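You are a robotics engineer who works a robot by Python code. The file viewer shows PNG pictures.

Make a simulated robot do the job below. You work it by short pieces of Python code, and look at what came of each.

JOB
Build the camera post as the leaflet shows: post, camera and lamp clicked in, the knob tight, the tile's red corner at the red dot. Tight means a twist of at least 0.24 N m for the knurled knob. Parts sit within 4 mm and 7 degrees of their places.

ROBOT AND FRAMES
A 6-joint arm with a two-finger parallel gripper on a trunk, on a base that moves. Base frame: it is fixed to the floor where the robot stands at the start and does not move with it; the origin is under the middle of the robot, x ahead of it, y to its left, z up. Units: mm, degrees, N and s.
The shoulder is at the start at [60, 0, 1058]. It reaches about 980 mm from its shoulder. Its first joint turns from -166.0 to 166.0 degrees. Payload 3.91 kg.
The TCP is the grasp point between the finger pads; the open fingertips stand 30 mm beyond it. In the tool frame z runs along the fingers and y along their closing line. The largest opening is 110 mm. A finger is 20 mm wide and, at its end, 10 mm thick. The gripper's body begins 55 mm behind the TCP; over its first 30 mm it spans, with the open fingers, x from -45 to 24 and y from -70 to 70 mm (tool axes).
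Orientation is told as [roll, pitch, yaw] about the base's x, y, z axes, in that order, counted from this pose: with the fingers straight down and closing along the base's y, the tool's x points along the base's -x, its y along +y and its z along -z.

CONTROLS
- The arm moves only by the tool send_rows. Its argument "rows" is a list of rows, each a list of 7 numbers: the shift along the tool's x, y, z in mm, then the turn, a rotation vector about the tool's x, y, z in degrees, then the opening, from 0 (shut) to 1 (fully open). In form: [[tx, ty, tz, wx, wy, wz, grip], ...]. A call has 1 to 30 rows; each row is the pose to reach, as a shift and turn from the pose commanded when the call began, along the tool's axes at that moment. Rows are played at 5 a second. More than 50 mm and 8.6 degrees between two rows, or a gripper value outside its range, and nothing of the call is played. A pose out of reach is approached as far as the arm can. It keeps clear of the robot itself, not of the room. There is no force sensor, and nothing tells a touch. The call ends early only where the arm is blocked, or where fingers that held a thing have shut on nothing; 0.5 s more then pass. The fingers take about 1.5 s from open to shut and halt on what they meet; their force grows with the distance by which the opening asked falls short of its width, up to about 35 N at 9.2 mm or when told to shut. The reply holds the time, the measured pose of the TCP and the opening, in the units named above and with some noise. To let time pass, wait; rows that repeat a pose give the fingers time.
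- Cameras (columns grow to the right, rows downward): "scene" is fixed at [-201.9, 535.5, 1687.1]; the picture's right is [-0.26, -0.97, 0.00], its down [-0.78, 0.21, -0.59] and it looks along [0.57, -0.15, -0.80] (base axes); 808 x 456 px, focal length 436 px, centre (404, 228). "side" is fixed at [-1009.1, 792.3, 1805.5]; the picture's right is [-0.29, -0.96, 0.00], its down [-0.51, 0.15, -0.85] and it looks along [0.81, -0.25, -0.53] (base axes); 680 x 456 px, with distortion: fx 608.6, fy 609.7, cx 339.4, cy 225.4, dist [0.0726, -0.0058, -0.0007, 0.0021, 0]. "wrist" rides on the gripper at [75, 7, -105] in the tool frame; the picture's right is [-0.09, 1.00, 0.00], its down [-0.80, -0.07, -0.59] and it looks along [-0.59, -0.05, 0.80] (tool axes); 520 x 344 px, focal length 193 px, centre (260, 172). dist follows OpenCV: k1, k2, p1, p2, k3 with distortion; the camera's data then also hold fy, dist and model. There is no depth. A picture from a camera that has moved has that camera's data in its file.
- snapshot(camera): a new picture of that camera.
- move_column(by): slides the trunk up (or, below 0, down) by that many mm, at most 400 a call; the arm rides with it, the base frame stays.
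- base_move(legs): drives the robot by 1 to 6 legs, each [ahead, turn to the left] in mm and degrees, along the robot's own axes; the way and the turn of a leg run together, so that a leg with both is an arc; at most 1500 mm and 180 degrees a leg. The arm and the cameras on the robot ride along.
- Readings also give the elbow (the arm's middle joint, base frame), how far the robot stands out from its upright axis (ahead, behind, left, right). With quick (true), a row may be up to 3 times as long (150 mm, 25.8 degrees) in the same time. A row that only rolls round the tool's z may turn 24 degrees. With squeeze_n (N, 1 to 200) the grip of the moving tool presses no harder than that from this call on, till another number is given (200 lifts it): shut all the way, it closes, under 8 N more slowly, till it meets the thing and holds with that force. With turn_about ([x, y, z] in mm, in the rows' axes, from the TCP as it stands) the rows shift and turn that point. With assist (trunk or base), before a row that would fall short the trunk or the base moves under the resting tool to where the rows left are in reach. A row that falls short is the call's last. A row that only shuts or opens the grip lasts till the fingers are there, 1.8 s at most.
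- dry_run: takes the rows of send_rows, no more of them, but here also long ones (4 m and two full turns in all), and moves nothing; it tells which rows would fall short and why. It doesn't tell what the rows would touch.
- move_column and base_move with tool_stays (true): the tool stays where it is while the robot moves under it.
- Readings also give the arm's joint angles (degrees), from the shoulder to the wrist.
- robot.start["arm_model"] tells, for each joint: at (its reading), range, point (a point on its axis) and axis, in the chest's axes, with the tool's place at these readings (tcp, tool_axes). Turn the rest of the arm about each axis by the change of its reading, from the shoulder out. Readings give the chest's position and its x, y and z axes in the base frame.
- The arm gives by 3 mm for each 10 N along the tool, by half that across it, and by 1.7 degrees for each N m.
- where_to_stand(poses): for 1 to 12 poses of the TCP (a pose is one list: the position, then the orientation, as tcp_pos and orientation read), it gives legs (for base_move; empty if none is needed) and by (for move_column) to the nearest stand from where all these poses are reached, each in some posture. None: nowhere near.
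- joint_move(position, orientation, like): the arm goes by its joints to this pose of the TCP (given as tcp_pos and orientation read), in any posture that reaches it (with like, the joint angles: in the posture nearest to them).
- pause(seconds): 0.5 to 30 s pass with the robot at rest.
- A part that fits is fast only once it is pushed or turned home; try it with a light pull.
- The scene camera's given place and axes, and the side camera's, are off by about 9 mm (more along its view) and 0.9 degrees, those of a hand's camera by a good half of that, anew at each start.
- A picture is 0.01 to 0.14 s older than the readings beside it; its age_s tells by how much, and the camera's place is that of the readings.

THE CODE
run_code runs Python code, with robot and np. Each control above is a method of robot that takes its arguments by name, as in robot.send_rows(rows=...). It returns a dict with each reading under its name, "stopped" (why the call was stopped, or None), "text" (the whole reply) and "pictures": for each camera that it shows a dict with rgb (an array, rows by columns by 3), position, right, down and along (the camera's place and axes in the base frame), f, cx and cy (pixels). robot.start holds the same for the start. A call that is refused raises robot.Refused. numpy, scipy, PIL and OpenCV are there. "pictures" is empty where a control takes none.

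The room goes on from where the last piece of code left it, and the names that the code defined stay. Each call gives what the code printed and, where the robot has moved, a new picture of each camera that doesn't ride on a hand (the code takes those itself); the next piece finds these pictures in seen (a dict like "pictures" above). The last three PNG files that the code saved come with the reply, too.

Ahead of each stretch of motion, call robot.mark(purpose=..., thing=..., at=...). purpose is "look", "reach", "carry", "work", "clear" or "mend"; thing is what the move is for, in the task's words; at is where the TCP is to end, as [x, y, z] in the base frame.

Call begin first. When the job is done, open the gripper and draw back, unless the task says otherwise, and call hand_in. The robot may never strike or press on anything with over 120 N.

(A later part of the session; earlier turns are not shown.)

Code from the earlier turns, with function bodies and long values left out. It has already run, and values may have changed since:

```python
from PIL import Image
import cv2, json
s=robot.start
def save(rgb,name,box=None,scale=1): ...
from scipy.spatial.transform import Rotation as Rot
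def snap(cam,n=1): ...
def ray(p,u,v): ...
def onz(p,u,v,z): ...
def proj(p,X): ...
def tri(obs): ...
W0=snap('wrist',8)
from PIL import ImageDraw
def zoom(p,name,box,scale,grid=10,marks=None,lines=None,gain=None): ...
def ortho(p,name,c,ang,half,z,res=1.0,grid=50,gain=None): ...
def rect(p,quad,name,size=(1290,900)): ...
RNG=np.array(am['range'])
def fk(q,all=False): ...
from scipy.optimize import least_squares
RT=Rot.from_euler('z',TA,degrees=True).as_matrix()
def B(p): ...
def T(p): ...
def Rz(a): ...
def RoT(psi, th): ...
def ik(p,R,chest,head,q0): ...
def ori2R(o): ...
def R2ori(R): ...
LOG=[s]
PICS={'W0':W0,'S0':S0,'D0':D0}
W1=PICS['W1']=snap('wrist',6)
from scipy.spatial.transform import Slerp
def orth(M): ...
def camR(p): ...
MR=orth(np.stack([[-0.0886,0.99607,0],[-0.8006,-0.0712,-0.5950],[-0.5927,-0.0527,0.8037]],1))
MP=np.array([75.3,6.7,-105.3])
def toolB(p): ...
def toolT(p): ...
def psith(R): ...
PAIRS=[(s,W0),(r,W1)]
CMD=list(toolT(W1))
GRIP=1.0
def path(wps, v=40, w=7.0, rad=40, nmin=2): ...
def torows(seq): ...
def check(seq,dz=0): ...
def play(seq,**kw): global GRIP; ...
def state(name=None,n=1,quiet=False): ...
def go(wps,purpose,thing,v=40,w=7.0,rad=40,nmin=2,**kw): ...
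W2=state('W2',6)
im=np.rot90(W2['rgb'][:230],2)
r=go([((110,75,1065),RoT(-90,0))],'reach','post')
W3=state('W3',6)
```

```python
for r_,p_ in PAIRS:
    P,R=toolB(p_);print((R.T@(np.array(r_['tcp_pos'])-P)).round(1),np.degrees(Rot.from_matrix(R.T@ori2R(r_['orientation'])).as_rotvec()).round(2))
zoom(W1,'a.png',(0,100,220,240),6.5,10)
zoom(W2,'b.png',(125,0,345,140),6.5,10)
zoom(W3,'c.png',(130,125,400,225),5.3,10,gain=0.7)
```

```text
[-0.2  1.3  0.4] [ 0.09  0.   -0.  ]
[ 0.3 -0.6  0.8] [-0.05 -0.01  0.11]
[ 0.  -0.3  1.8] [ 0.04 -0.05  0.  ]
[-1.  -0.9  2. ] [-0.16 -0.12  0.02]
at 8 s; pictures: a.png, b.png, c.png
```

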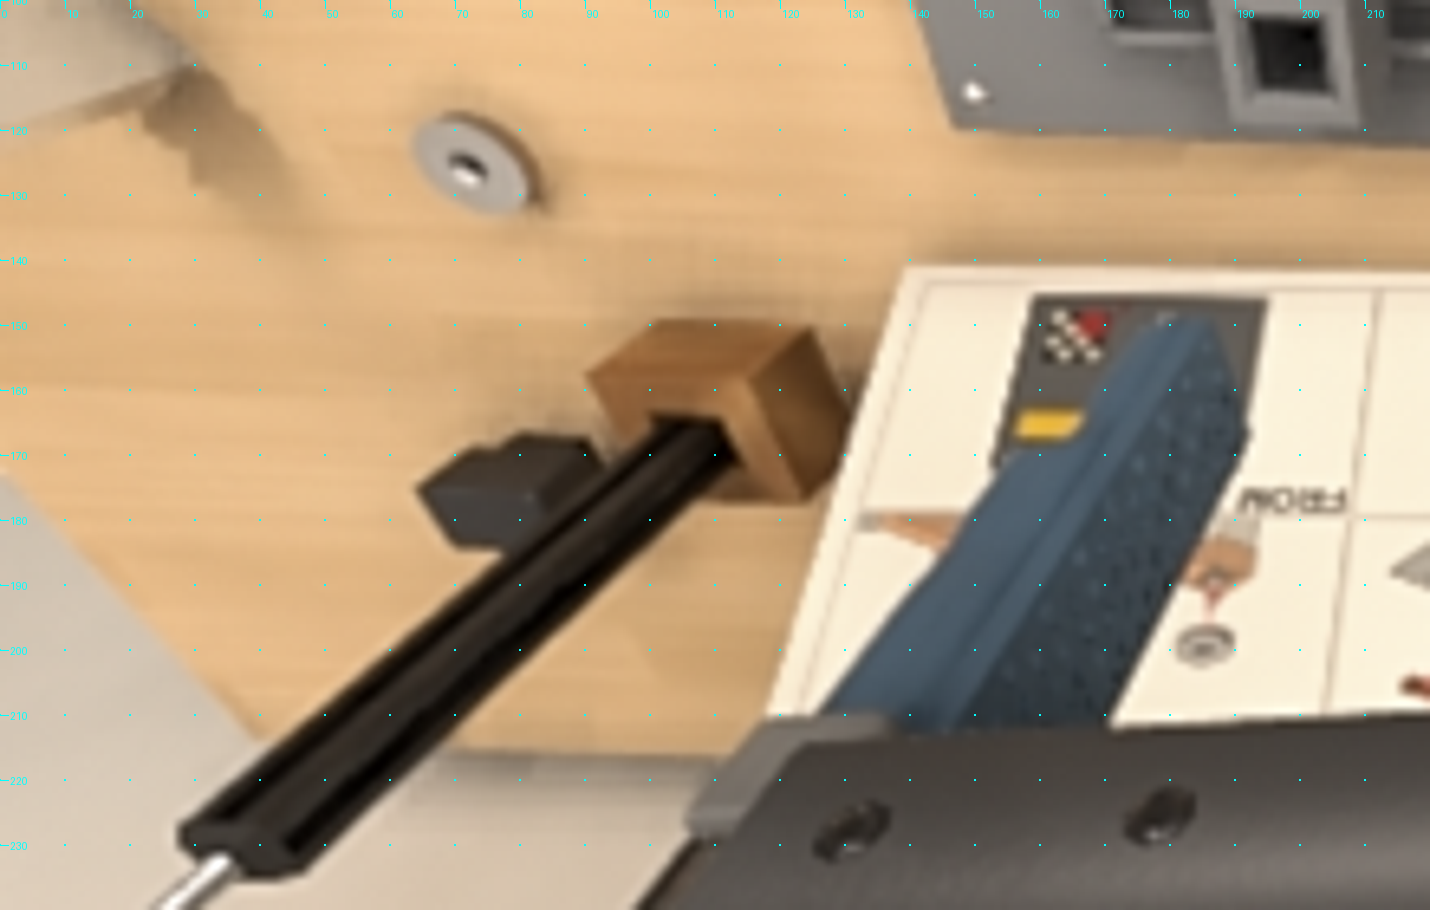

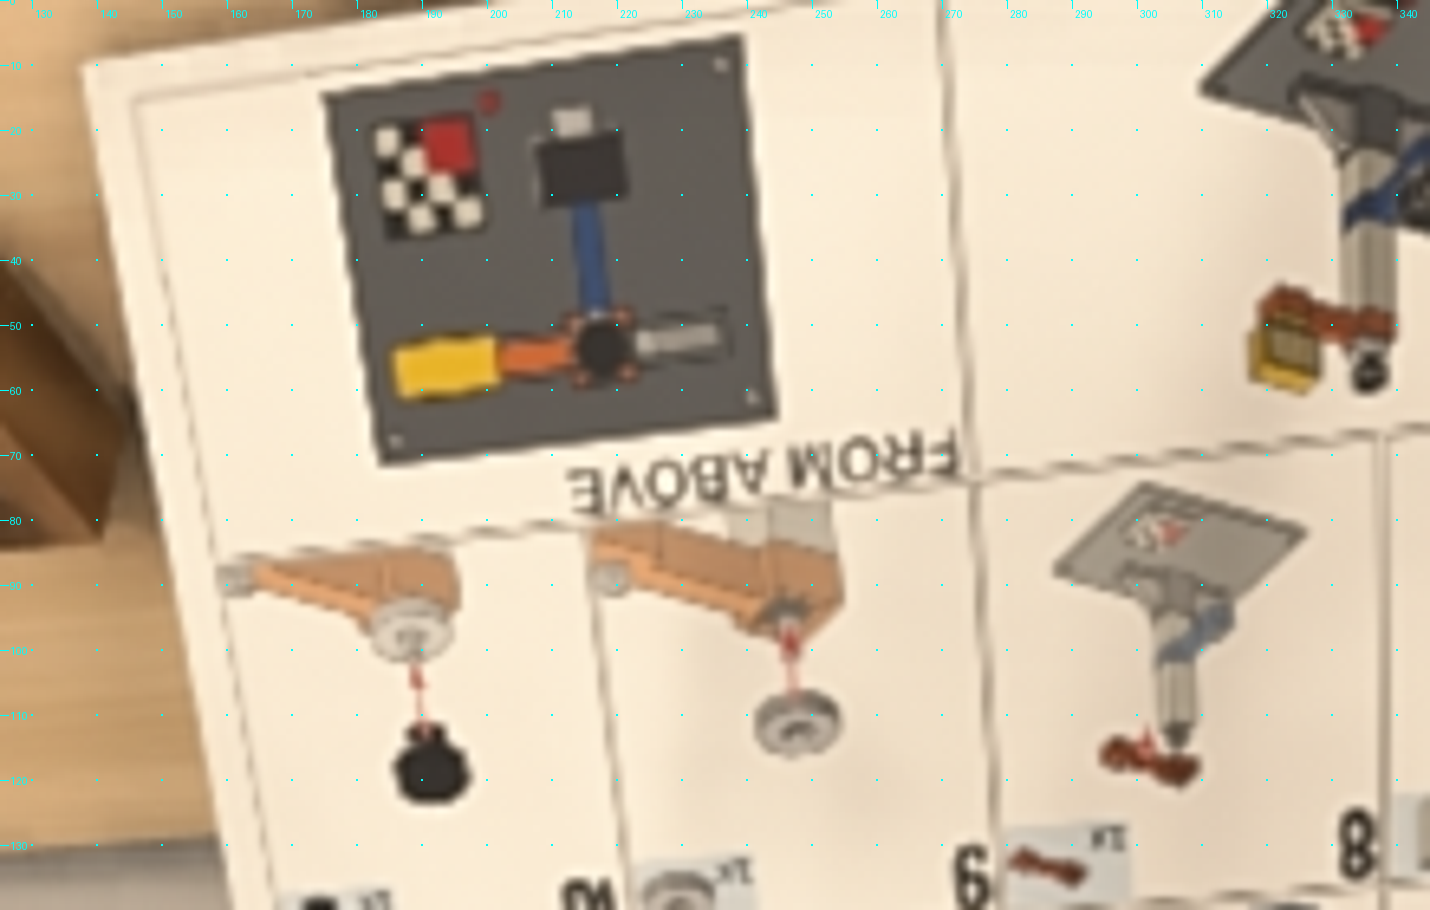

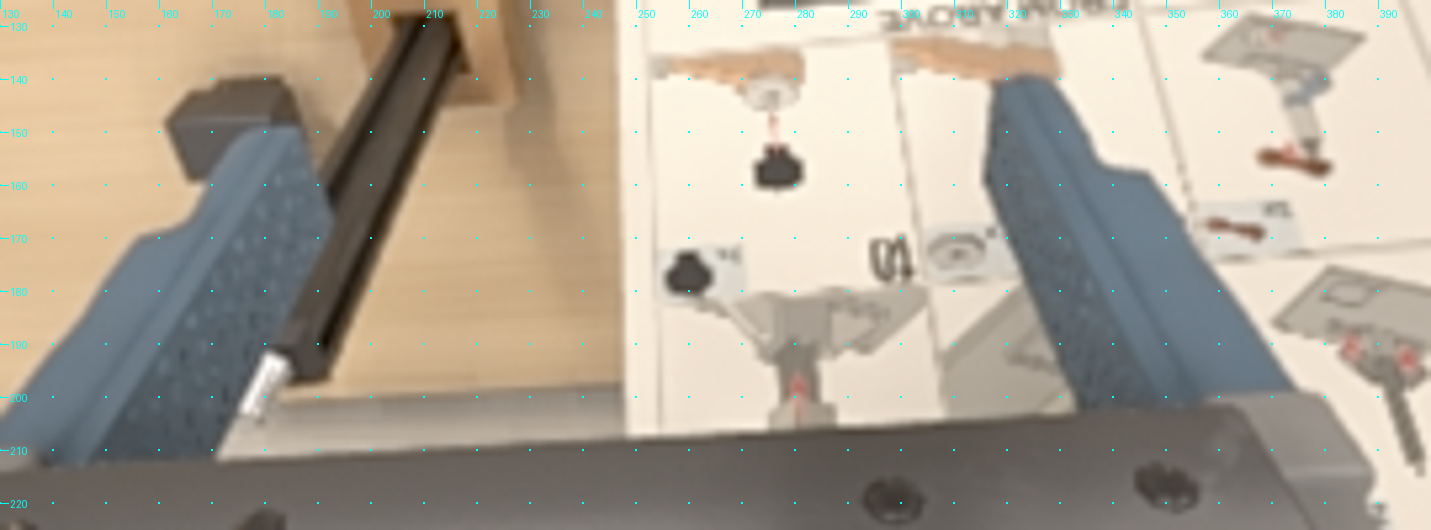

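```python
OBS={}
def ob(name,**k): OBS.setdefault(name,{}).update(k)
ob('reddot',S0=(428.2,228.8),D0=(354.2,250.7),W0=(447.0,27.4),W1=(168.6,25.7))
ob('washer',S0=(408.2,144.1),D0=(335.3,200.6),W0=(373.4,177.2),W1=(72.4,125.3),W3=(173.2,84.7))
ob('posttip',S0=(365.7,79.7),D0=(301.5,140),W0=(500.5,264.3),W2=(76.3,201.2),W3=(177.4,203.2))
ob('plFR',S0=(447.2,207.3),D0=(370,238.3),W0=(392.6,67.5),W1=(112.6,12.2))
ob('plFL',S0=(409.5,272.4),D0=(339.3,277),W1=(249.3,18.7))
ob('plBR',S0=(387.3,184.7),D0=(318.5,225),W0=(437.6,124.2),W1=(146.4,119.8),W3=(262.2,64.2))
ob('plBL',S0=(345.2,244.3),D0=(284,261.7),W1=(248.7,123.8),W3=(388.8,53))
ob('leafBR',S0=(376,170.7),D0=(308.3,217),W0=(431.4,147.8),W1=(139.1,140.8),W2=(137.3,9.8),W3=(245.7,96.6))
ob('faFR',S0=(366.2,179),W0=(457.7,136.4),W1=(159,145.4),W2=(174.7,14.2),W3=(270.3,98.3))
ob('faFL',S0=(350.7,200.3),W0=(502.2,105.7),W1=(195,145.8),W2=(239.2,5.2),W3=(314.2,93.8))
ob('faBR',S0=(353,160.6),W0=(488.8,157.9),W2=(183.6,71.7),W3=(273.4,126.9))
ob('faBL',S0=(336.8,180.6),W2=(244.7,64.2),W3=(320.5,122.2))
ob('skFR',W1=(186.2,98.9),W3=(341,9.6))
ob('skFL',W1=(207.1,99.5),W3=(368.8,7.2))
ob('skBR',W1=(189.5,118.7),W3=(337.1,42))
ob('skBL',W1=(209,119.3),W3=(362.4,39.6))
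ob('wbFR',W1=(89.8,157.4),W2=(76.2,56.2),W3=(194.2,120.6))
ob('wbBL',W1=(124,177.3),W2=(140.8,83.1),W3=(226.8,144.4))
ob('wbFLb',W1=(125,150),W2=(119.6,33),W3=(225.4,112.3))
ob('wbFRb',W1=(101,149.2),W2=(83.4,36.6),W3=(199.2,114.3))
ob('camFR',W1=(63.8,175.2),W2=(57.3,89.2),W3=(161,148))
# leaflet patches by local alignment
def H4(a,b): return cv2.findHomography(np.float32(a),np.float32(b))[0]
def hap(H,x): 
    y=np.c_[np.atleast_2d(x),np.ones(len(np.atleast_2d(x)))]@H.T;return y[:,:2]/y[:,2:]
PRI={}
def prior(name,r_,p_):
    P,R=toolB(p_);R2=ori2R(r_['orientation']);PRI[name]=(T((P+np.array(r_['tcp_pos']))/2),RT.T@orth(R+R2))
for n,(r_,p_) in zip(['W0','W1','W2','W3'],PAIRS): prior(n,r_,p_)
FING=[((-1,-1),(192.7,166.5)),((-1,1),(315.5,159)),((1,-1),(186,149)),((1,1),(317.5,140))]
CAL=dict(m=np.zeros(6),S=np.zeros(6),D=np.zeros(6),f=np.zeros(3),fing=np.array([10.,30]));DP={};XP={}
def rv(x): return cv2.Rodrigues(np.radians(np.asarray(x,float)))[0]
def mk(p,P,R,**k):
    q=dict(p);q.update(position=P,right=R[:,0],down=R[:,1],along=R[:,2],**k);return q
def toolpose(n,dp=None):
    d=(DP if dp is None else dp).get(n,np.zeros(6));P,R=PRI[n];return P+d[:3],rv(d[3:])@R
def handcam(p,P=np.zeros(3),R=np.eye(3),cal=None):
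    c=cal or CAL
    return mk(p,P+R@(MP+c['m'][:3]),R@rv(c['m'][3:])@MR,f=193+c['f'][0],cx=260+c['f'][1],cy=172+c['f'][2])
def C(n,cal=None,dp=None):
    c=cal or CAL;p=PICS[n]
    if n[0] in 'SD':
        d=c[n[0]];return mk(p,T(p['position'])+d[:3],rv(d[3:])@RT.T@camR(p))
    return handcam(p,*toolpose(n,dp),cal=c)
SAMEZ=[['plFR','plFL','plBR','plBL','reddot'],['skFR','skFL','skBR','skBL'],['wbFR','wbBL'],['wbFLb','wbFRb']]
SIG={}
def BA(verbose=True):
    names=[k for k in OBS if len(OBS[k])>1];views=sorted({v for k in names for v in OBS[k]});ws=[v for v in views if v[0]=='W']
    for k in names:
        if k not in XP: XP[k]=tri([(C(v),*uv) for v,uv in OBS[k].items()])[0]
    x0=np.concatenate([CAL[k] for k in('m','S','D','f','fing')]+[DP.get(v,np.zeros(6)) for v in ws]+[XP[k] for k in names])
    I={v:[i for i,k in enumerate(names) if v in OBS[k]] for v in views};U={v:np.array([OBS[names[i]][v] for i in I[v]]) for v in views}
    SG={v:np.array([SIG.get(names[i],0.3) for i in I[v]])[:,None] for v in views}
    def un(x):
        return dict(m=x[:6],S=x[6:12],D=x[12:18],f=x[18:21],fing=x[21:23]),{v:x[23+6*i:29+6*i] for i,v in enumerate(ws)},x[23+6*len(ws):].reshape(-1,3)
    def f(x):
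        c,dp,X=un(x);res=[((proj(C(v,c,dp),X[I[v]])-U[v])/SG[v]).ravel() for v in views]
        res+=[c['m']/[4,4,4,.5,.5,.5],c['S']/[9,9,9,.9,.9,.9],c['D']/[9,9,9,.9,.9,.9],c['f']/[.3,.3,.3],(c['fing']-[10,30])/[1.5,1]]
        res+=[dp[v]/[.6,.6,.6,.07,.07,.07] for v in ws]
        res+=[((proj(handcam(W0,cal=c),[[a*c['fing'][0],b*54.9,c['fing'][1]] for (a,b),_ in FING])-[u for _,u in FING])/0.7).ravel()]
        for g in SAMEZ:
            z=np.array([X[names.index(k),2] for k in g if k in names]);res.append((z-z.mean())/0.15)
        return np.concatenate(res)
    r=least_squares(f,x0,loss='soft_l1',f_scale=1.5,x_scale='jac',max_nfev=40);c,dp,X=un(r.x);CAL.update(c);DP.update(dp);XP.update(zip(names,X))
    sd=np.sqrt(np.diag(np.linalg.inv(r.jac.T@r.jac)))
    print({k:v.round(2) for k,v in c.items()},'sd mount',sd[:6].round(2))
    for v in views: print(v,'rms',np.sqrt(((proj(C(v),X[I[v]])-U[v])**2).mean()).round(2),len(I[v]),dp.get(v,np.zeros(0)).round(2))
    if verbose:
        for k in names:
            if not k.startswith('L_'): print(k,XP[k].round(1),{v:round(float(np.linalg.norm(proj(C(v),XP[k])[0]-uv)),1) for v,uv in OBS[k].items()})
BA()
print(proj(handcam(W0),[[a*CAL['fing'][0],b*54.9,CAL['fing'][1]] for (a,b),_ in FING]))
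```

```text
{'m': array([10.51,  7.52, -9.28,  0.14,  0.1 , -0.45]), 'S': array([-1.61, -1.63, -7.37,  0.59,  0.63, -0.27]), 'D': array([-2.34, -7.98,  5.97,  0.51,  0.12,  0.14]), 'f': array([-0.16, -0.11,  0.04]), 'fing': array([ 9.29, 29.11])} sd mount [0.7  0.51 1.2  0.09 0.16 0.1 ]
D0 rms 0.2 8 []
S0 rms 0.21 12 []
W0 rms 0.22 9 [-0.35  0.31  0.06  0.03 -0.    0.04]
W1 rms 0.18 18 [-0.33 -0.05  0.12 -0.    0.01  0.01]
W2 rms 0.16 11 [ 1.03 -0.56 -0.84 -0.    0.03 -0.06]
W3 rms 0.15 18 [-0.02  0.29  0.49 -0.03 -0.02  0.01]
reddot [  11.7 -127.   787.8] {'S0': 0.2, 'D0': 0.5, 'W0': 0.4, 'W1': 0.2}
washer [269.3  58.5 784.4] {'S0': 0.1, 'D0': 0.1, 'W0': 0.2, 'W1': 0.3, 'W3': 0.2}
posttip [ 207.6  144.8 1017.8] {'S0': 0.1, 'D0': 0.2, 'W0': 0.2, 'W2': 0.3, 'W3': 0.3}
plFR [  97.6 -141.6  787.7] {'S0': 0.1, 'D0': 0.3, 'W0': 0.6, 'W1': 0.3}
plFL [-122.  -141.2  787.7] {'S0': 0.1, 'D0': 0.2, 'W1': 0.2}
plBR [ 98.4  37.2 787.7] {'S0': 0.2, 'D0': 0.3, 'W0': 0.2, 'W1': 0.2, 'W3': 0.4}
plBL [-121.4   37.8  787.7] {'S0': 0.3, 'D0': 0.2, 'W1': 0.2, 'W3': 0.1}
leafBR [134.2  91.7 783.8] {'S0': 0.2, 'D0': 0.3, 'W0': 0.4, 'W1': 0.2, 'W2': 0.2, 'W3': 0.1}
faFR [ 86.   96.  793.3] {'S0': 0.2, 'W0': 0.1, 'W1': 0.3, 'W2': 0.1, 'W3': 0.2}
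faFL [  2.4  94.3 792.8] {'S0': 0.3, 'W0': 0.0, 'W1': 0.1, 'W2': 0.1, 'W3': 0.1}
faBR [ 84.9 129.9 852. ] {'S0': 0.4, 'W0': 0.1, 'W2': 0.3, 'W3': 0.2}
faBL [  1.6 127.1 853. ] {'S0': 0.7, 'W2': 0.2, 'W3': 0.1}
skFR [-13.5 -25.1 838.9] {'W1': 0.3, 'W3': 0.2}
skFL [-50.  -24.8 838.8] {'W1': 0.2, 'W3': 0.1}
skBR [-13.5  11.1 838.9] {'W1': 0.2, 'W3': 0.1}
skBL [-49.6  11.1 838.9] {'W1': 0.1, 'W3': 0.1}
wbFR [237.5 120.2 816.5] {'W1': 0.2, 'W2': 0.1, 'W3': 0.2}
wbBL [182.5 176.8 816.5] {'W1': 0.4, 'W2': 0.3, 'W3': 0.4}
wbFLb [182.  121.3 777.6] {'W1': 0.3, 'W2': 0.3, 'W3': 0.2}
wbFRb [238.  121.1 777.6] {'W1': 0.4, 'W2': 0.2, 'W3': 0.1}
camFR [326.1 174.1 816.3] {'W1': 0.2, 'W2': 0.2, 'W3': 0.2}
[[192.97733211 166.93293647]
 [315.06517315 158.86225235]
 [186.74111683 149.09992917]
 [317.06292102 139.85411085]]
at 8 s; pictures: none, as the robot has not moved
```

```python
from scipy.spatial import ConvexHull
from scipy.ndimage import map_coordinates, gaussian_filter
def loop(V): V=np.array(V,float);return [np.array([V[i],V[(i+1)%len(V)]]) for i in range(len(V))]
def rectz(x0,x1,y0,y1,z): return np.array([[x0,y0,z],[x1,y0,z],[x1,y1,z],[x0,y1,z]],float)
def sq(h,z,cx=0,cy=0): return rectz(cx-h,cx+h,cy-h,cy+h,z)
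def circ(r,z,cx=0,cy=0,n=24): a=np.arange(n)*2*np.pi/n;return np.c_[cx+r*np.cos(a),cy+r*np.sin(a),np.full(n,z)]
def prism(A,Bv): return loop(A)+loop(Bv)+[np.array([a,b]) for a,b in zip(A,Bv)],np.r_[A,Bv]
def box(x0,x1,y0,y1,z0,z1): return prism(rectz(x0,x1,y0,y1,z0),rectz(x0,x1,y0,y1,z1))
def cylsil(r,z0,z1,O,cx=0,cy=0):
    d=np.array([O[0]-cx,O[1]-cy]);D=max(np.linalg.norm(d),r*1.01);a=np.arctan2(d[1],d[0]);b=np.arccos(r/D)
    return [np.array([[cx+r*np.cos(t),cy+r*np.sin(t),z] for z in(z0,z1)]) for t in(a+b,a-b)]
def handsolids(n):
    P,R=toolpose(n);o=PICS[n].get('open',109.7)/2;S=[box(-45,27,-72,72,-140,-52)[1]]
    for sg in(1,-1): S+=[box(-11.5,11.5,sg*(o+0.3),sg*(o+12),-60,31.5)[1],box(-12,12,sg*(o+3),sg*(o+18),-60,9)[1]]
    return [V@R.T+P for V in S]
def visible(O,X,solids):
    ok=np.ones(len(X),bool);D=X-O;L=np.linalg.norm(D,axis=1)
    for V in solids:
        E=ConvexHull(V).equations;a=E[:,:3]@O+E[:,3]+0.05;b=D@E[:,:3].T
        with np.errstate(divide='ignore',invalid='ignore'): t=-a/b
        t0=np.where(b<0,t,0).max(1).clip(0);t1=np.where(b>0,t,1).min(1).clip(None,1)
        ok&=~((t1-t0)*L>0.2)
    return ok
def poseof(q): return np.array([q['x'],q['y'],q['z']]),rv([q.get('rx',0),q.get('ry',0),0])@Rz(q.get('yaw',0))
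def world(model,q,cam,frame=None):
    P,R=poseof(q)
    if frame is not None: P,R=frame[1]@P+frame[0],frame[1]@R
    E,S=model(q,R.T@(cam['position']-P));return np.array(E)@R.T+P,[V@R.T+P for V in S]
def fit(model,q,free,views,occ=[],rng=(3,2,1.5,1.2),thr=4,pri={},frames={},gain=0.7,show=True,name='f.png',pad=12,quiet=False):
    q=dict(q);q0=dict(q);cams={v:C(v) for v in views};ims={v:255*(np.asarray(PICS[v]['rgb'],float)/255)**gain for v in views};M={}
    for rg in rng:
        M={}
        for v in views:
            c=cams[v];E,S=world(model,q,c,frames.get(v));S=S+list(occ)+(handsolids(v) if v[0]=='W' else [])
            a=proj(c,E[:,0]);b=proj(c,E[:,1]);L=np.linalg.norm(b-a,axis=1);ei=[];tt=[]
            for i,l in enumerate(L):
                if l<0.5 or l>1500: continue
                ts=[0.5] if l<4 else np.linspace(1.5/l,1-1.5/l,int(l/1.5))
                ei+=[i]*len(ts);tt+=list(ts)
            ei=np.array(ei);tt=np.array(tt)[:,None];X=E[ei,0]*(1-tt)+E[ei,1]*tt;u=proj(c,X);h,w_=ims[v].shape[:2]
            ok=visible(c['position'],X,S)&(u[:,0]>3)&(u[:,0]<w_-3)&(u[:,1]>3)&(u[:,1]<h-3)&((X-c['position'])@c['along']>10)
            ei,u=ei[ok],u[ok];d=(b-a)[ei]/L[ei,None];nn=np.c_[-d[:,1],d[:,0]]
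            ss=np.arange(-rg-0.6,rg+0.61,0.1);pp=u[:,None]+nn[:,None]*ss[None,:,None]-0.5
            pr=np.stack([map_coordinates(ims[v][...,k],[pp[...,1],pp[...,0]],order=3,mode='nearest') for k in range(3)],-1)
            g=np.linalg.norm(pr[:,10:]-pr[:,:-10],axis=2)/3**.5;s2=ss[5:-5]
            pk=np.zeros_like(g);pk[:,1:-1]=np.where((g[:,1:-1]>=g[:,:-2])&(g[:,1:-1]>g[:,2:]),g[:,1:-1],0)
            j=(pk*np.exp(-0.5*(s2/rg)**2)).argmax(1);gg=pk[np.arange(len(j)),j];k=gg>thr
            M[v]=(ei[k],(u+nn*s2[j][:,None])[k],np.minimum(1,gg[k]/15),u)
        def f(x):
            qq=dict(q);qq.update(zip(free,x));res=[]
            for v in views:
                E,_=world(model,qq,cams[v],frames.get(v));a=proj(cams[v],E[:,0]);b=proj(cams[v],E[:,1]);ei,u,wt,_=M[v]
                d=(b-a)[ei];d/=np.linalg.norm(d,axis=1)[:,None];e=u-a[ei];res.append((e[:,1]*d[:,0]-e[:,0]*d[:,1])*wt/0.3)
            res.append([(qq[k]-q0[k])/pri.get(k,30) for k in free]);return np.concatenate(res)
        if not free: break
        r=least_squares(f,[q[k] for k in free],loss='cauchy',f_scale=1.0);q.update(zip(free,map(float,r.x)))
    if free and not quiet:
        sd=np.sqrt(np.diag(np.linalg.pinv(r.jac.T@r.jac)))
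        print(' '.join('%s=%.2f(%.2f)'%(k,q[k],e) for k,e in zip(free,sd)),'| n',len(r.fun),'med px',(np.median(np.abs(r.fun))*0.3).round(2))
    if show:
        tiles=[];H=700 if len(views)<3 else 480
        for v in views:
            u=M[v][3]
            if not len(u): continue
            bx=[int(u[:,0].min()-pad),int(u[:,1].min()-pad),int(u[:,0].max()+pad),int(u[:,1].max()+pad)];sc=H/max(bx[3]-bx[1],(bx[2]-bx[0])*(0.6 if len(views)==1 else 1))
            im=Image.fromarray(ims[v].astype(np.uint8)).crop(bx);im=im.resize((round(im.width*sc),round(im.height*sc)),Image.BICUBIC);d=ImageDraw.Draw(im)
            for x,y in (u-bx[:2])*sc: d.rectangle([x-1,y-1,x,y],fill=(0,255,0))
            d.text((2,2),v+' '+str(bx),fill=(255,0,255));tiles.append(im)
        out=Image.new('RGB',(min(1500,sum(t.width for t in tiles)),H*4));x=y=0
        for t in tiles:
            if x+t.width>out.width: x=0;y+=H
            out.paste(t,(x,y));x+=t.width
        out.crop((0,0,out.width,y+H)).save(name)
    return q
def m_post(q,O):  # origin at top of the square bar
    h=q['h'];L=q['L'];c=q['c']
    E=[np.array([[a*h,b*h,-L+c],[a*h,b*h,-c]]) for a in(1,-1) for b in(1,-1)]+loop(sq(h-q['ci'],0))+loop(sq(h,-L+c))
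    E+=cylsil(q['r'],1,q['s']-1,O)+loop(circ(q['r'],q['s'],n=10))
    return E,[np.r_[sq(h,-L+c),sq(h,-c),sq(h-q['ci'],0)],np.r_[circ(q['r']-.3,0),circ(q['r']-.3,q['s'])]]
def m_box(q,O):
    E,S=box(-q['a'],q['a'],-q['b'],q['b'],0,q['H']);return E,[S]
blk=box(182,238,121,177,777,817)[1]
qp=fit(m_post,dict(x=208,y=146,z=1000,yaw=0,rx=0,ry=0,h=10,L=218,c=3,ci=2,r=3,s=18),['x','y','z','yaw','rx','ry','h','s','r'],['W0','W1','W2','W3','S0'],occ=[blk],gain=0.6)
```

```text
x=209.11(0.08) y=146.89(0.09) z=1000.48(0.14) yaw=-2.04(0.27) rx=0.44(0.06) ry=-0.17(0.05) h=9.03(0.02) s=16.61(0.19) r=3.51(0.07) | n 910 med px 0.12
at 8 s; pictures: f.png
```

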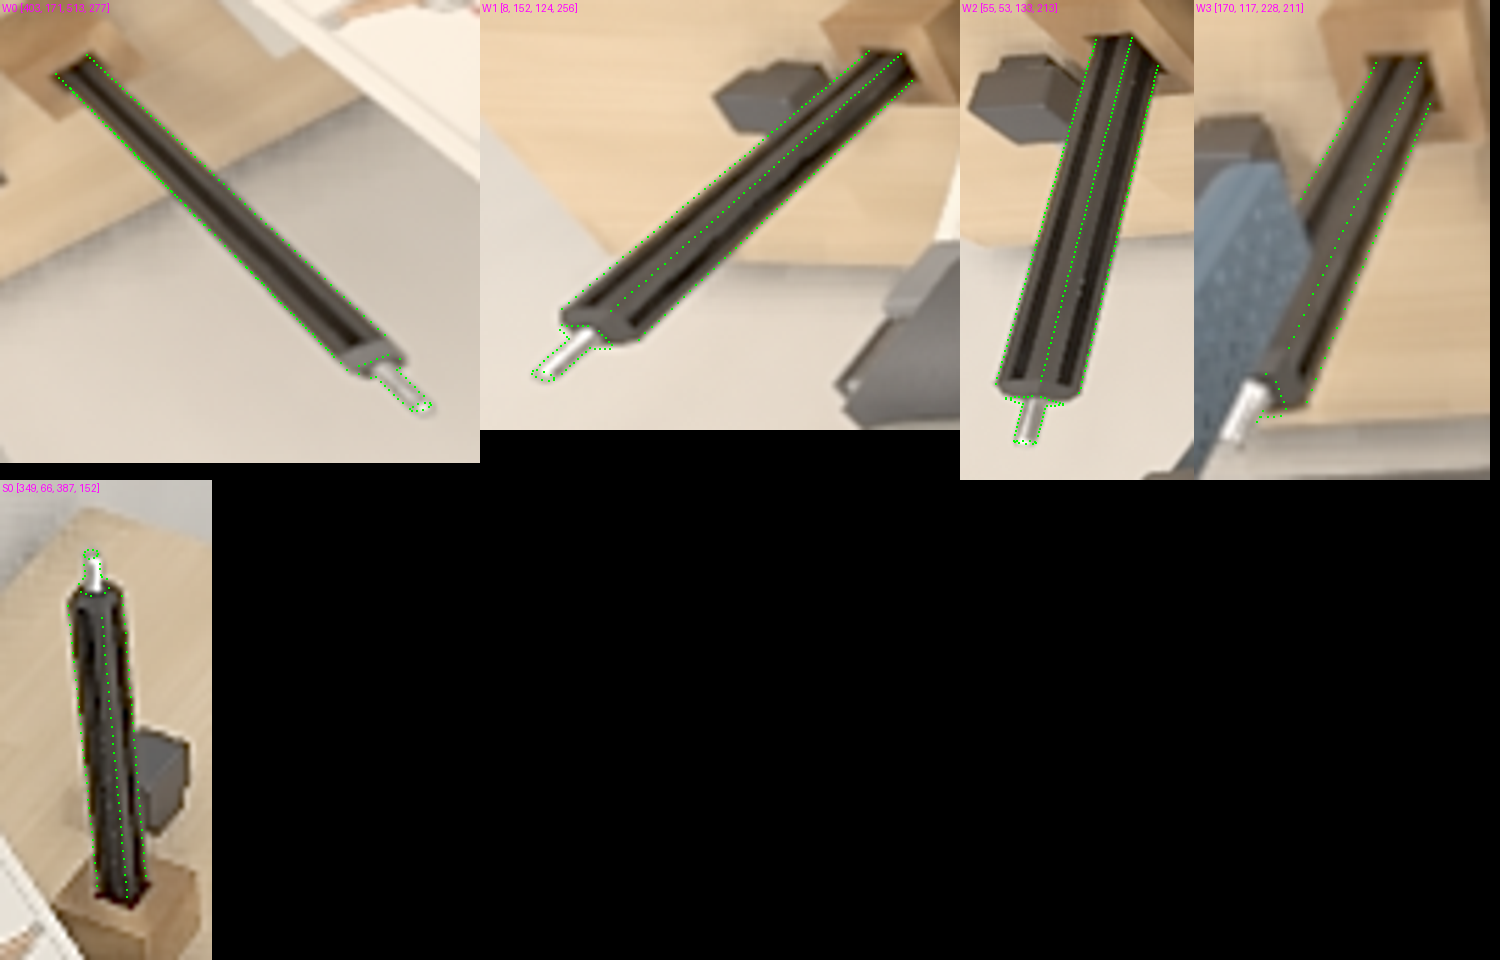

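```python
def state(name=None,n=4,quiet=False):
    p=snap('wrist',n if name else 1);r=LOG[-1];PAIRS.append((r,p));p['open']=r['opening'];nm=name or 'Wtmp';PICS[nm]=p;prior(nm,r,p);DP.pop(nm,None);P,R=PRI[nm];p['cmd']=(CMD[0].copy(),CMD[1].copy())
    if not quiet: print(name,'t',r['clock'],'tcp',P.round(1),psith(R),'err',(P-CMD[0]).round(1),np.degrees(Rot.from_matrix(R@CMD[1].T).as_rotvec()).round(2),'(rd',(T(r['tcp_pos'])-CMD[0]).round(1),') open',r['opening'],'q',r['joint angles'],'chest',r['chest position'])
    return p
np.set_printoptions(suppress=True,linewidth=200)
r=go([((209,148,1058),RoT(-90,0),56)],'reach','post')
W4=state('W4',6)
zoom(W4,'w.png',(0,0,520,230),2.8,20)
zoom(W4,'a.png',(150,0,340,160),7,10,gain=0.7)
q4=fit(m_post,qp,['x','y','yaw'],['W4'],occ=[blk],gain=0.6)
```

```text
rows 5 end q [ 33.  43.   0.  62.  -0.  75. -26.] margin [131.  75.  99.  60. 164.  40. 146.] min|q6| 65.0 err 0.0
W4 t 9.8 tcp [ 206.8  148.6 1057.4] [-89.92   0.11   0.09] err [-2.2  0.6 -0.6] [-0.11  0.09  0.08] (rd [-2.7  0.6 -0.2] ) open 56.7 q [33.1, 43.5, 0.0, 61.8, 0.0, 74.9, -26.4] chest [83.1, 97.3, 1058.2]
x=209.07(0.08) y=146.67(0.16) yaw=-4.68(0.58) | n 125 med px 0.24
at 10 s; pictures: scene, side, w.png, a.png, f.png
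```

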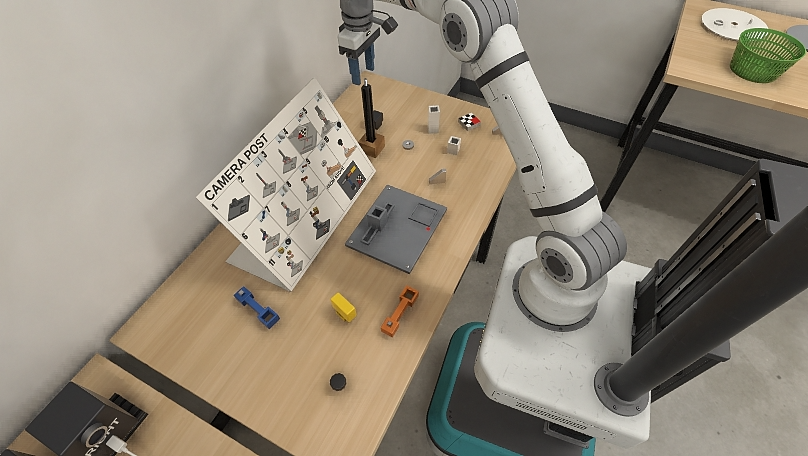

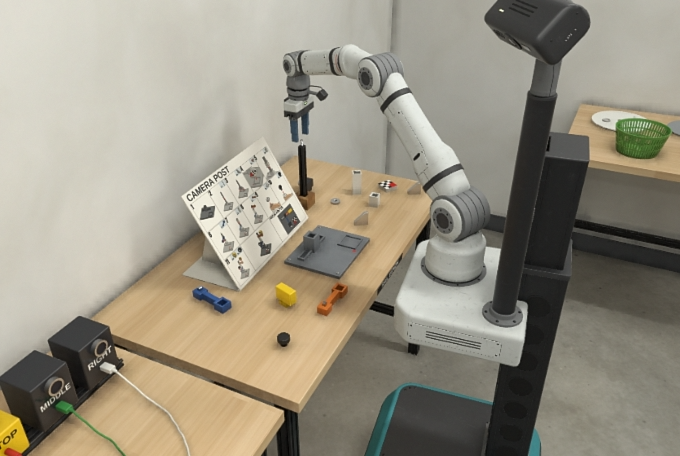

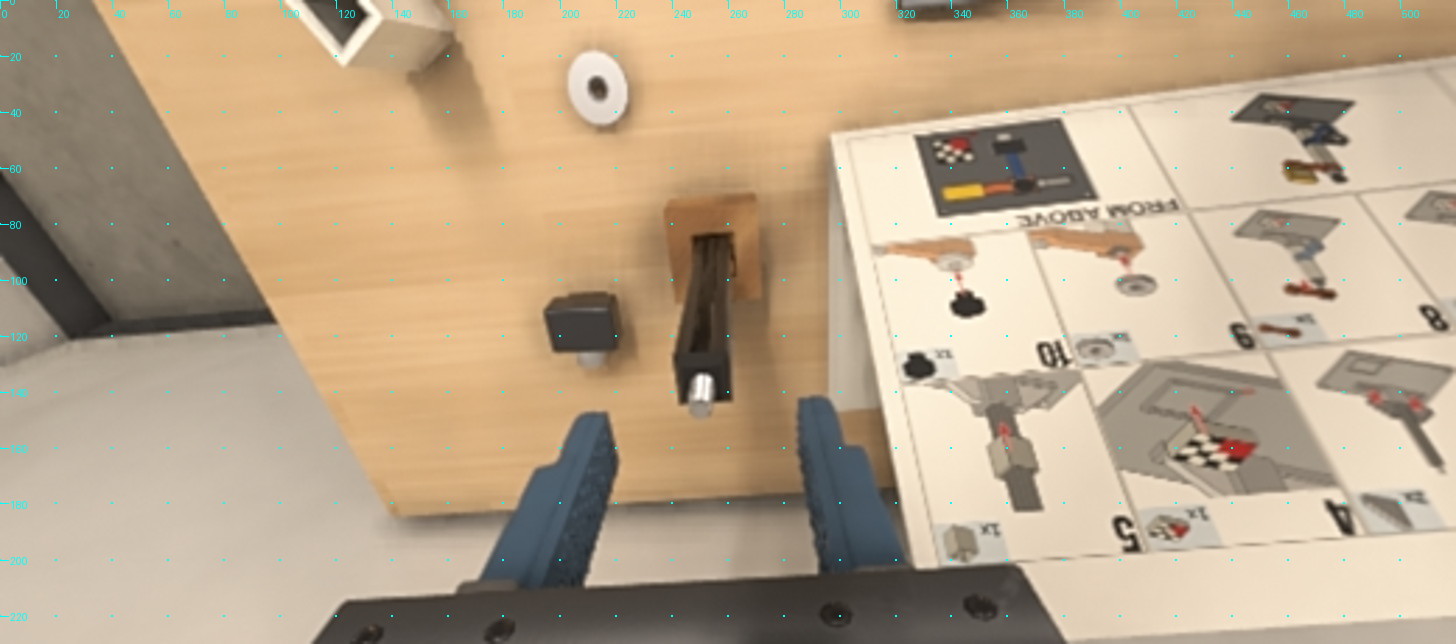

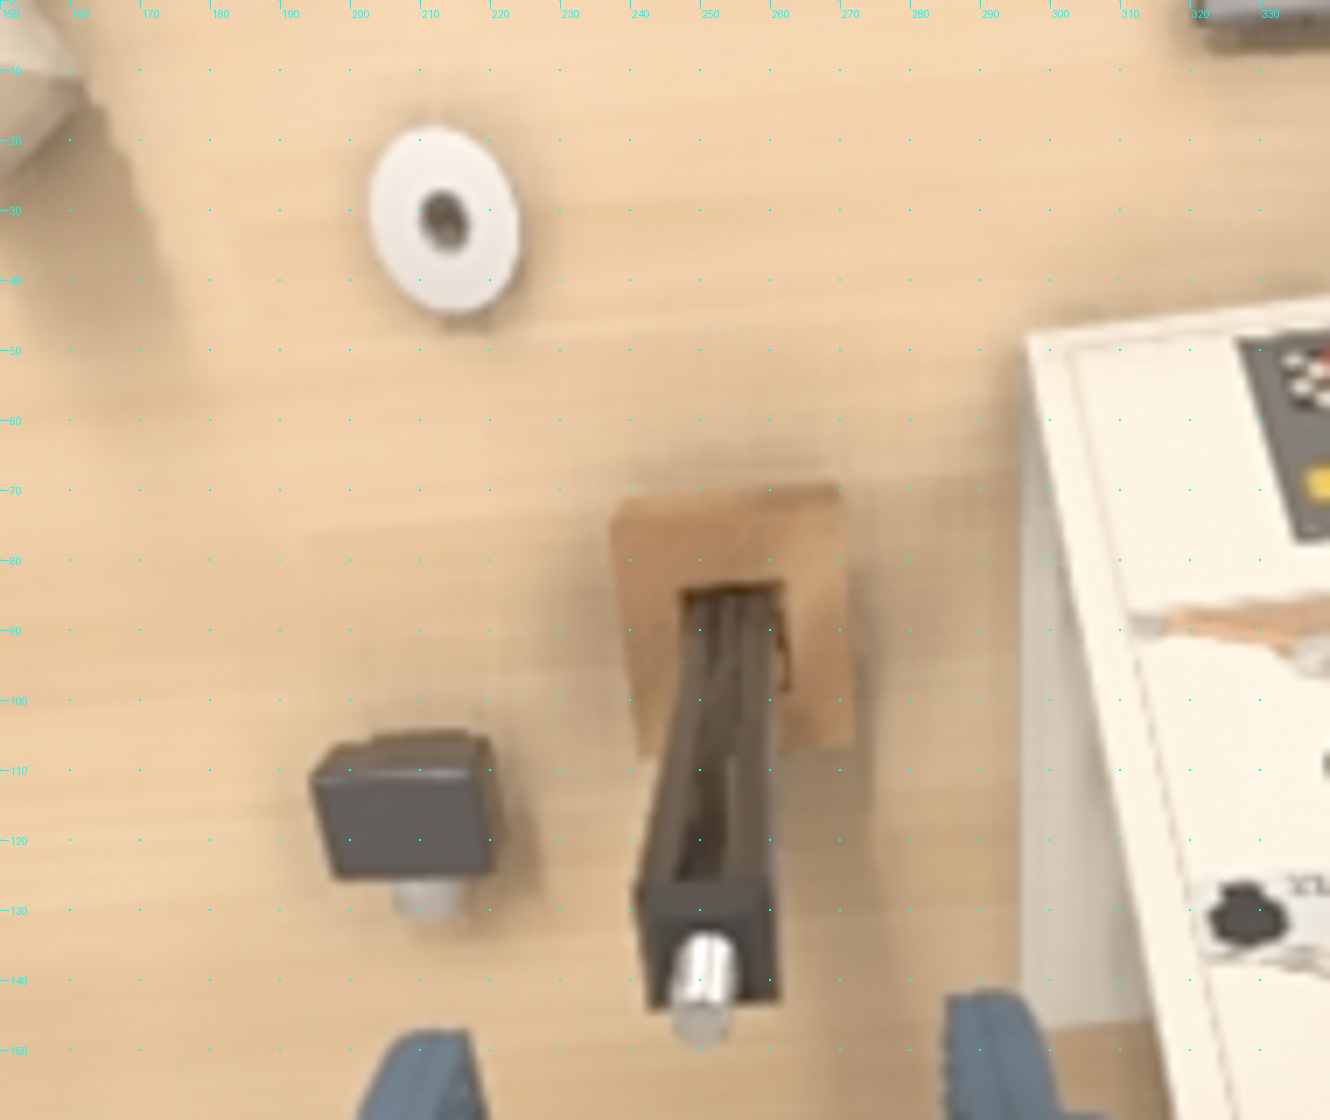

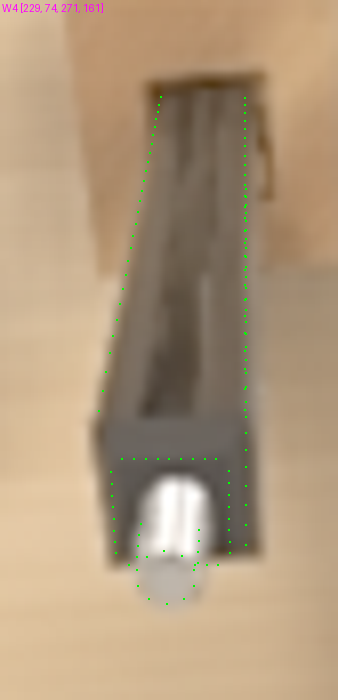

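```python
ob('washer',W4=(213.5,31.6));ob('posttip',W4=(250.3,145.7));ob('leafBR',W4=(296.7,47.7));ob('faFR',W4=(326.4,48.3));ob('wbFR',W4=(237,74.5));ob('wbBL',W4=(272,106.8));ob('camFR',W4=(194.2,110.8))
BA(False);print(XP['posttip'],XP['washer'],(XP['skFR']+XP['skFL']+XP['skBR']+XP['skBL'])/4)
for uv in [(240.5,126.3),(260.3,124.8),(242.5,144.5),(261.5,143)]: print(onz(C('W4'),*uv,996).round(1))
r=go([((210,147.3,978),RoT(-90.5,0),42)],'reach','post',v=30)
W5=state('W5',4)
zoom(W5,'a.png',(190,70,330,215),7,10,gain=0.7,marks=proj(handcam(W5),[[0,0,z] for z in(0,30,100,160)]))
```

```text
{'m': array([10.34,  7.52, -9.23,  0.15,  0.17, -0.46]), 'S': array([-1.67, -0.44, -6.45,  0.49,  0.62, -0.25]), 'D': array([-2.1 , -7.19,  6.64,  0.42,  0.1 ,  0.17]), 'f': array([-0.15, -0.14, -0.02]), 'fing': array([ 9.28, 29.16])} sd mount [0.67 0.5  1.13 0.09 0.15 0.09]
D0 rms 0.2 8 []
S0 rms 0.22 12 []
W0 rms 0.22 9 [-0.26  0.37  0.19  0.05  0.03  0.03]
W1 rms 0.19 18 [-0.34 -0.05  0.21  0.    0.    0.01]
W2 rms 0.17 11 [ 0.85 -0.55 -0.78 -0.01  0.01 -0.05]
W3 rms 0.22 18 [-0.07  0.25  0.6  -0.03  0.02  0.01]
W4 rms 0.2 7 [ 0.04 -0.03 -0.32  0.02 -0.07 -0.  ]
[ 208.09915393  145.70950753 1017.56181667] [268.99075006  58.37096193 784.68038223] [-31.75708053  -7.13696148 839.25473118]
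[217.7 135.7 996. ]
[198.5 135.7 996. ]
[218.4 155.4 996. ]
[198.8 155.2 996. ]
rows 5 end q [ 33.  47.   0.  68.  -0.  65. -26.] margin [131.  71.  99.  61. 164.  41. 146.] min|q6| 65.0 err 0.0
W5 t 11.5 tcp [208.7 146.5 976.4] [-90.37   0.16   0.11] err [-1.3 -0.8 -1.6] [-0.16  0.11  0.13] (rd [-2.  -0.4 -2. ] ) open 41.0 q [33.3, 46.8, 0.0, 68.3, 0.0, 65.0, -26.1] chest [83.2, 97.3, 1058.2]
at 12 s; pictures: scene, side, a.png
```

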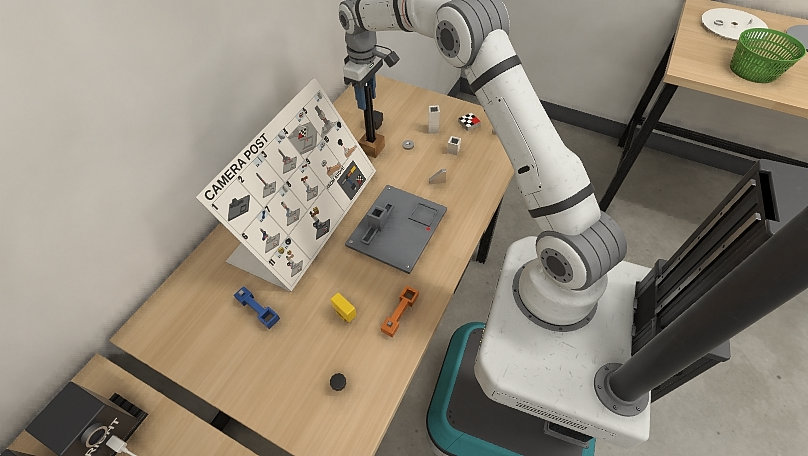

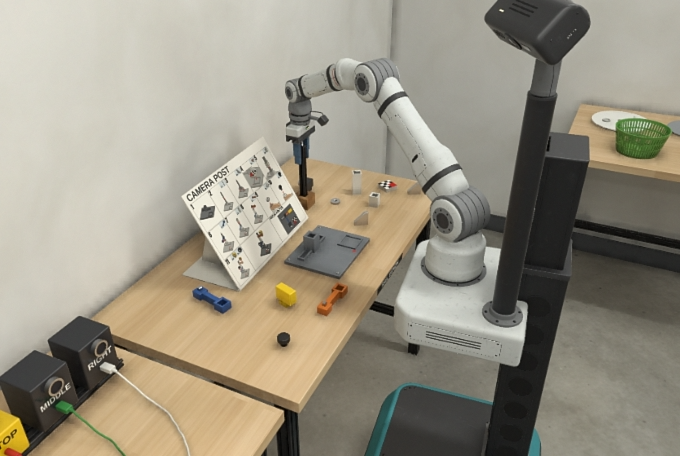

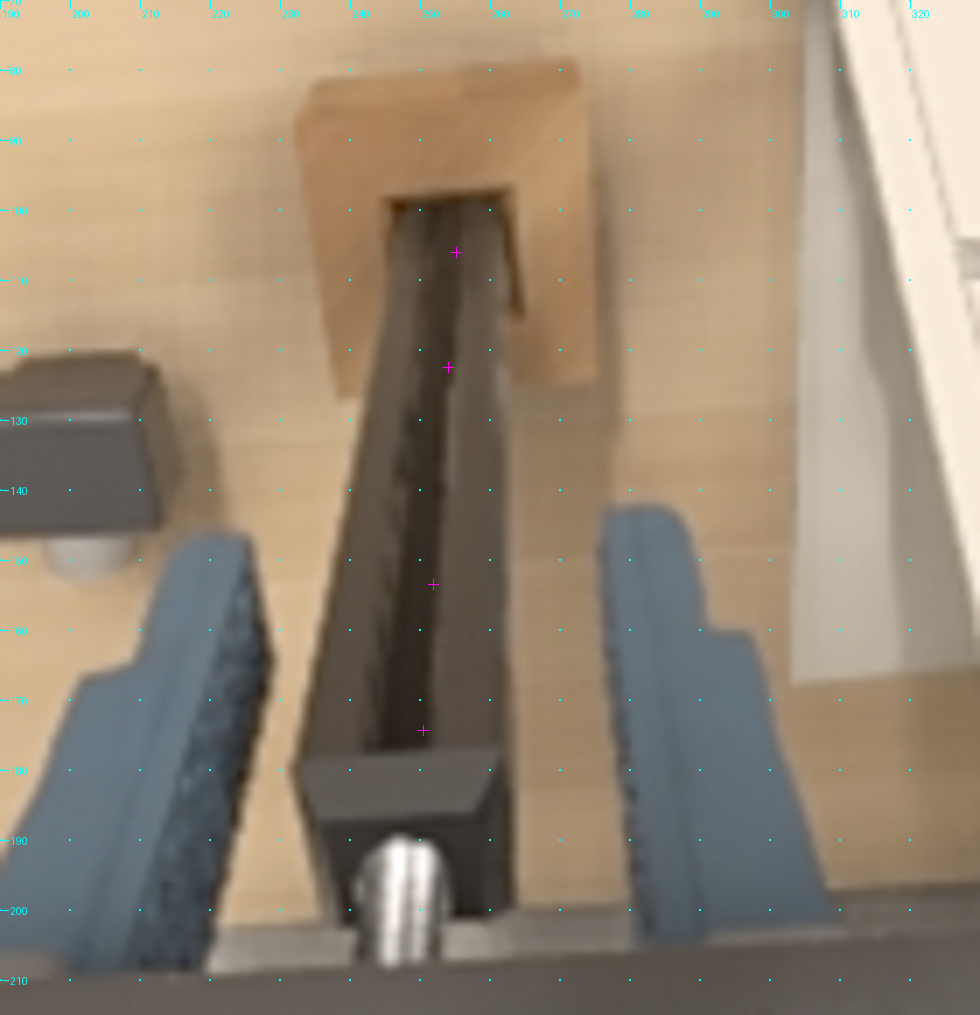

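```python
def grip(mm,**kw): return play([(CMD[0],CMD[1],mm/110)],**kw)
r=grip(0);state()
assert 14<r['opening']<23
r=go([((210,147.3,1068),RoT(-90.5,0)),((150,50,1068),RoT(-90,0)),((-31.5,-6.5,1050),RoT(-90,0))],'carry','post',v=32,rad=30)
W6=state('W6',6);S6=PICS['S6']=snap('scene',4);D6=PICS['D6']=snap('side',4)
zoom(W6,'a.png',(160,20,360,215),6,10,gain=0.7,marks=proj(handcam(W5),[[0,0,z] for z in(0,30,100,195)]))
zoom(S6,'b.png',(330,120,420,250),7,10,gain=0.7)
zoom(D6,'c.png',(270,160,350,270),8,10,gain=0.7)
```

```text
None t 12.3 tcp [208.  146.5 977.8] [-90.41   0.21   0.04] err [-2.  -0.8 -0.2] [-0.21  0.04  0.09] (rd [-2.   0.4 -0.1] ) open 19.9 q [33.2, 46.8, 0.0, 68.2, -0.1, 65.2, -26.1] chest [83.2, 97.3, 1058.2]
rows 14 end q [ 14.  13.   0. 113.  -0.  54.  -7.] margin [131.  72.  99.  34. 164.  41. 146.] min|q6| 54.0 err 0.0
W6 t 15.6 tcp [ -29.2   -8.1 1050.3] [-89.88  -0.05  -0.09] err [ 2.3 -1.6  0.3] [ 0.05 -0.09  0.12] (rd [ 2.2 -1.5  0.6] ) open 19.8 q [14.5, 12.6, 0.0, 113.0, -0.1, 54.3, -7.7] chest [83.3, 97.3, 1058.2]
at 16 s; pictures: scene, side, a.png, b.png, c.png
```

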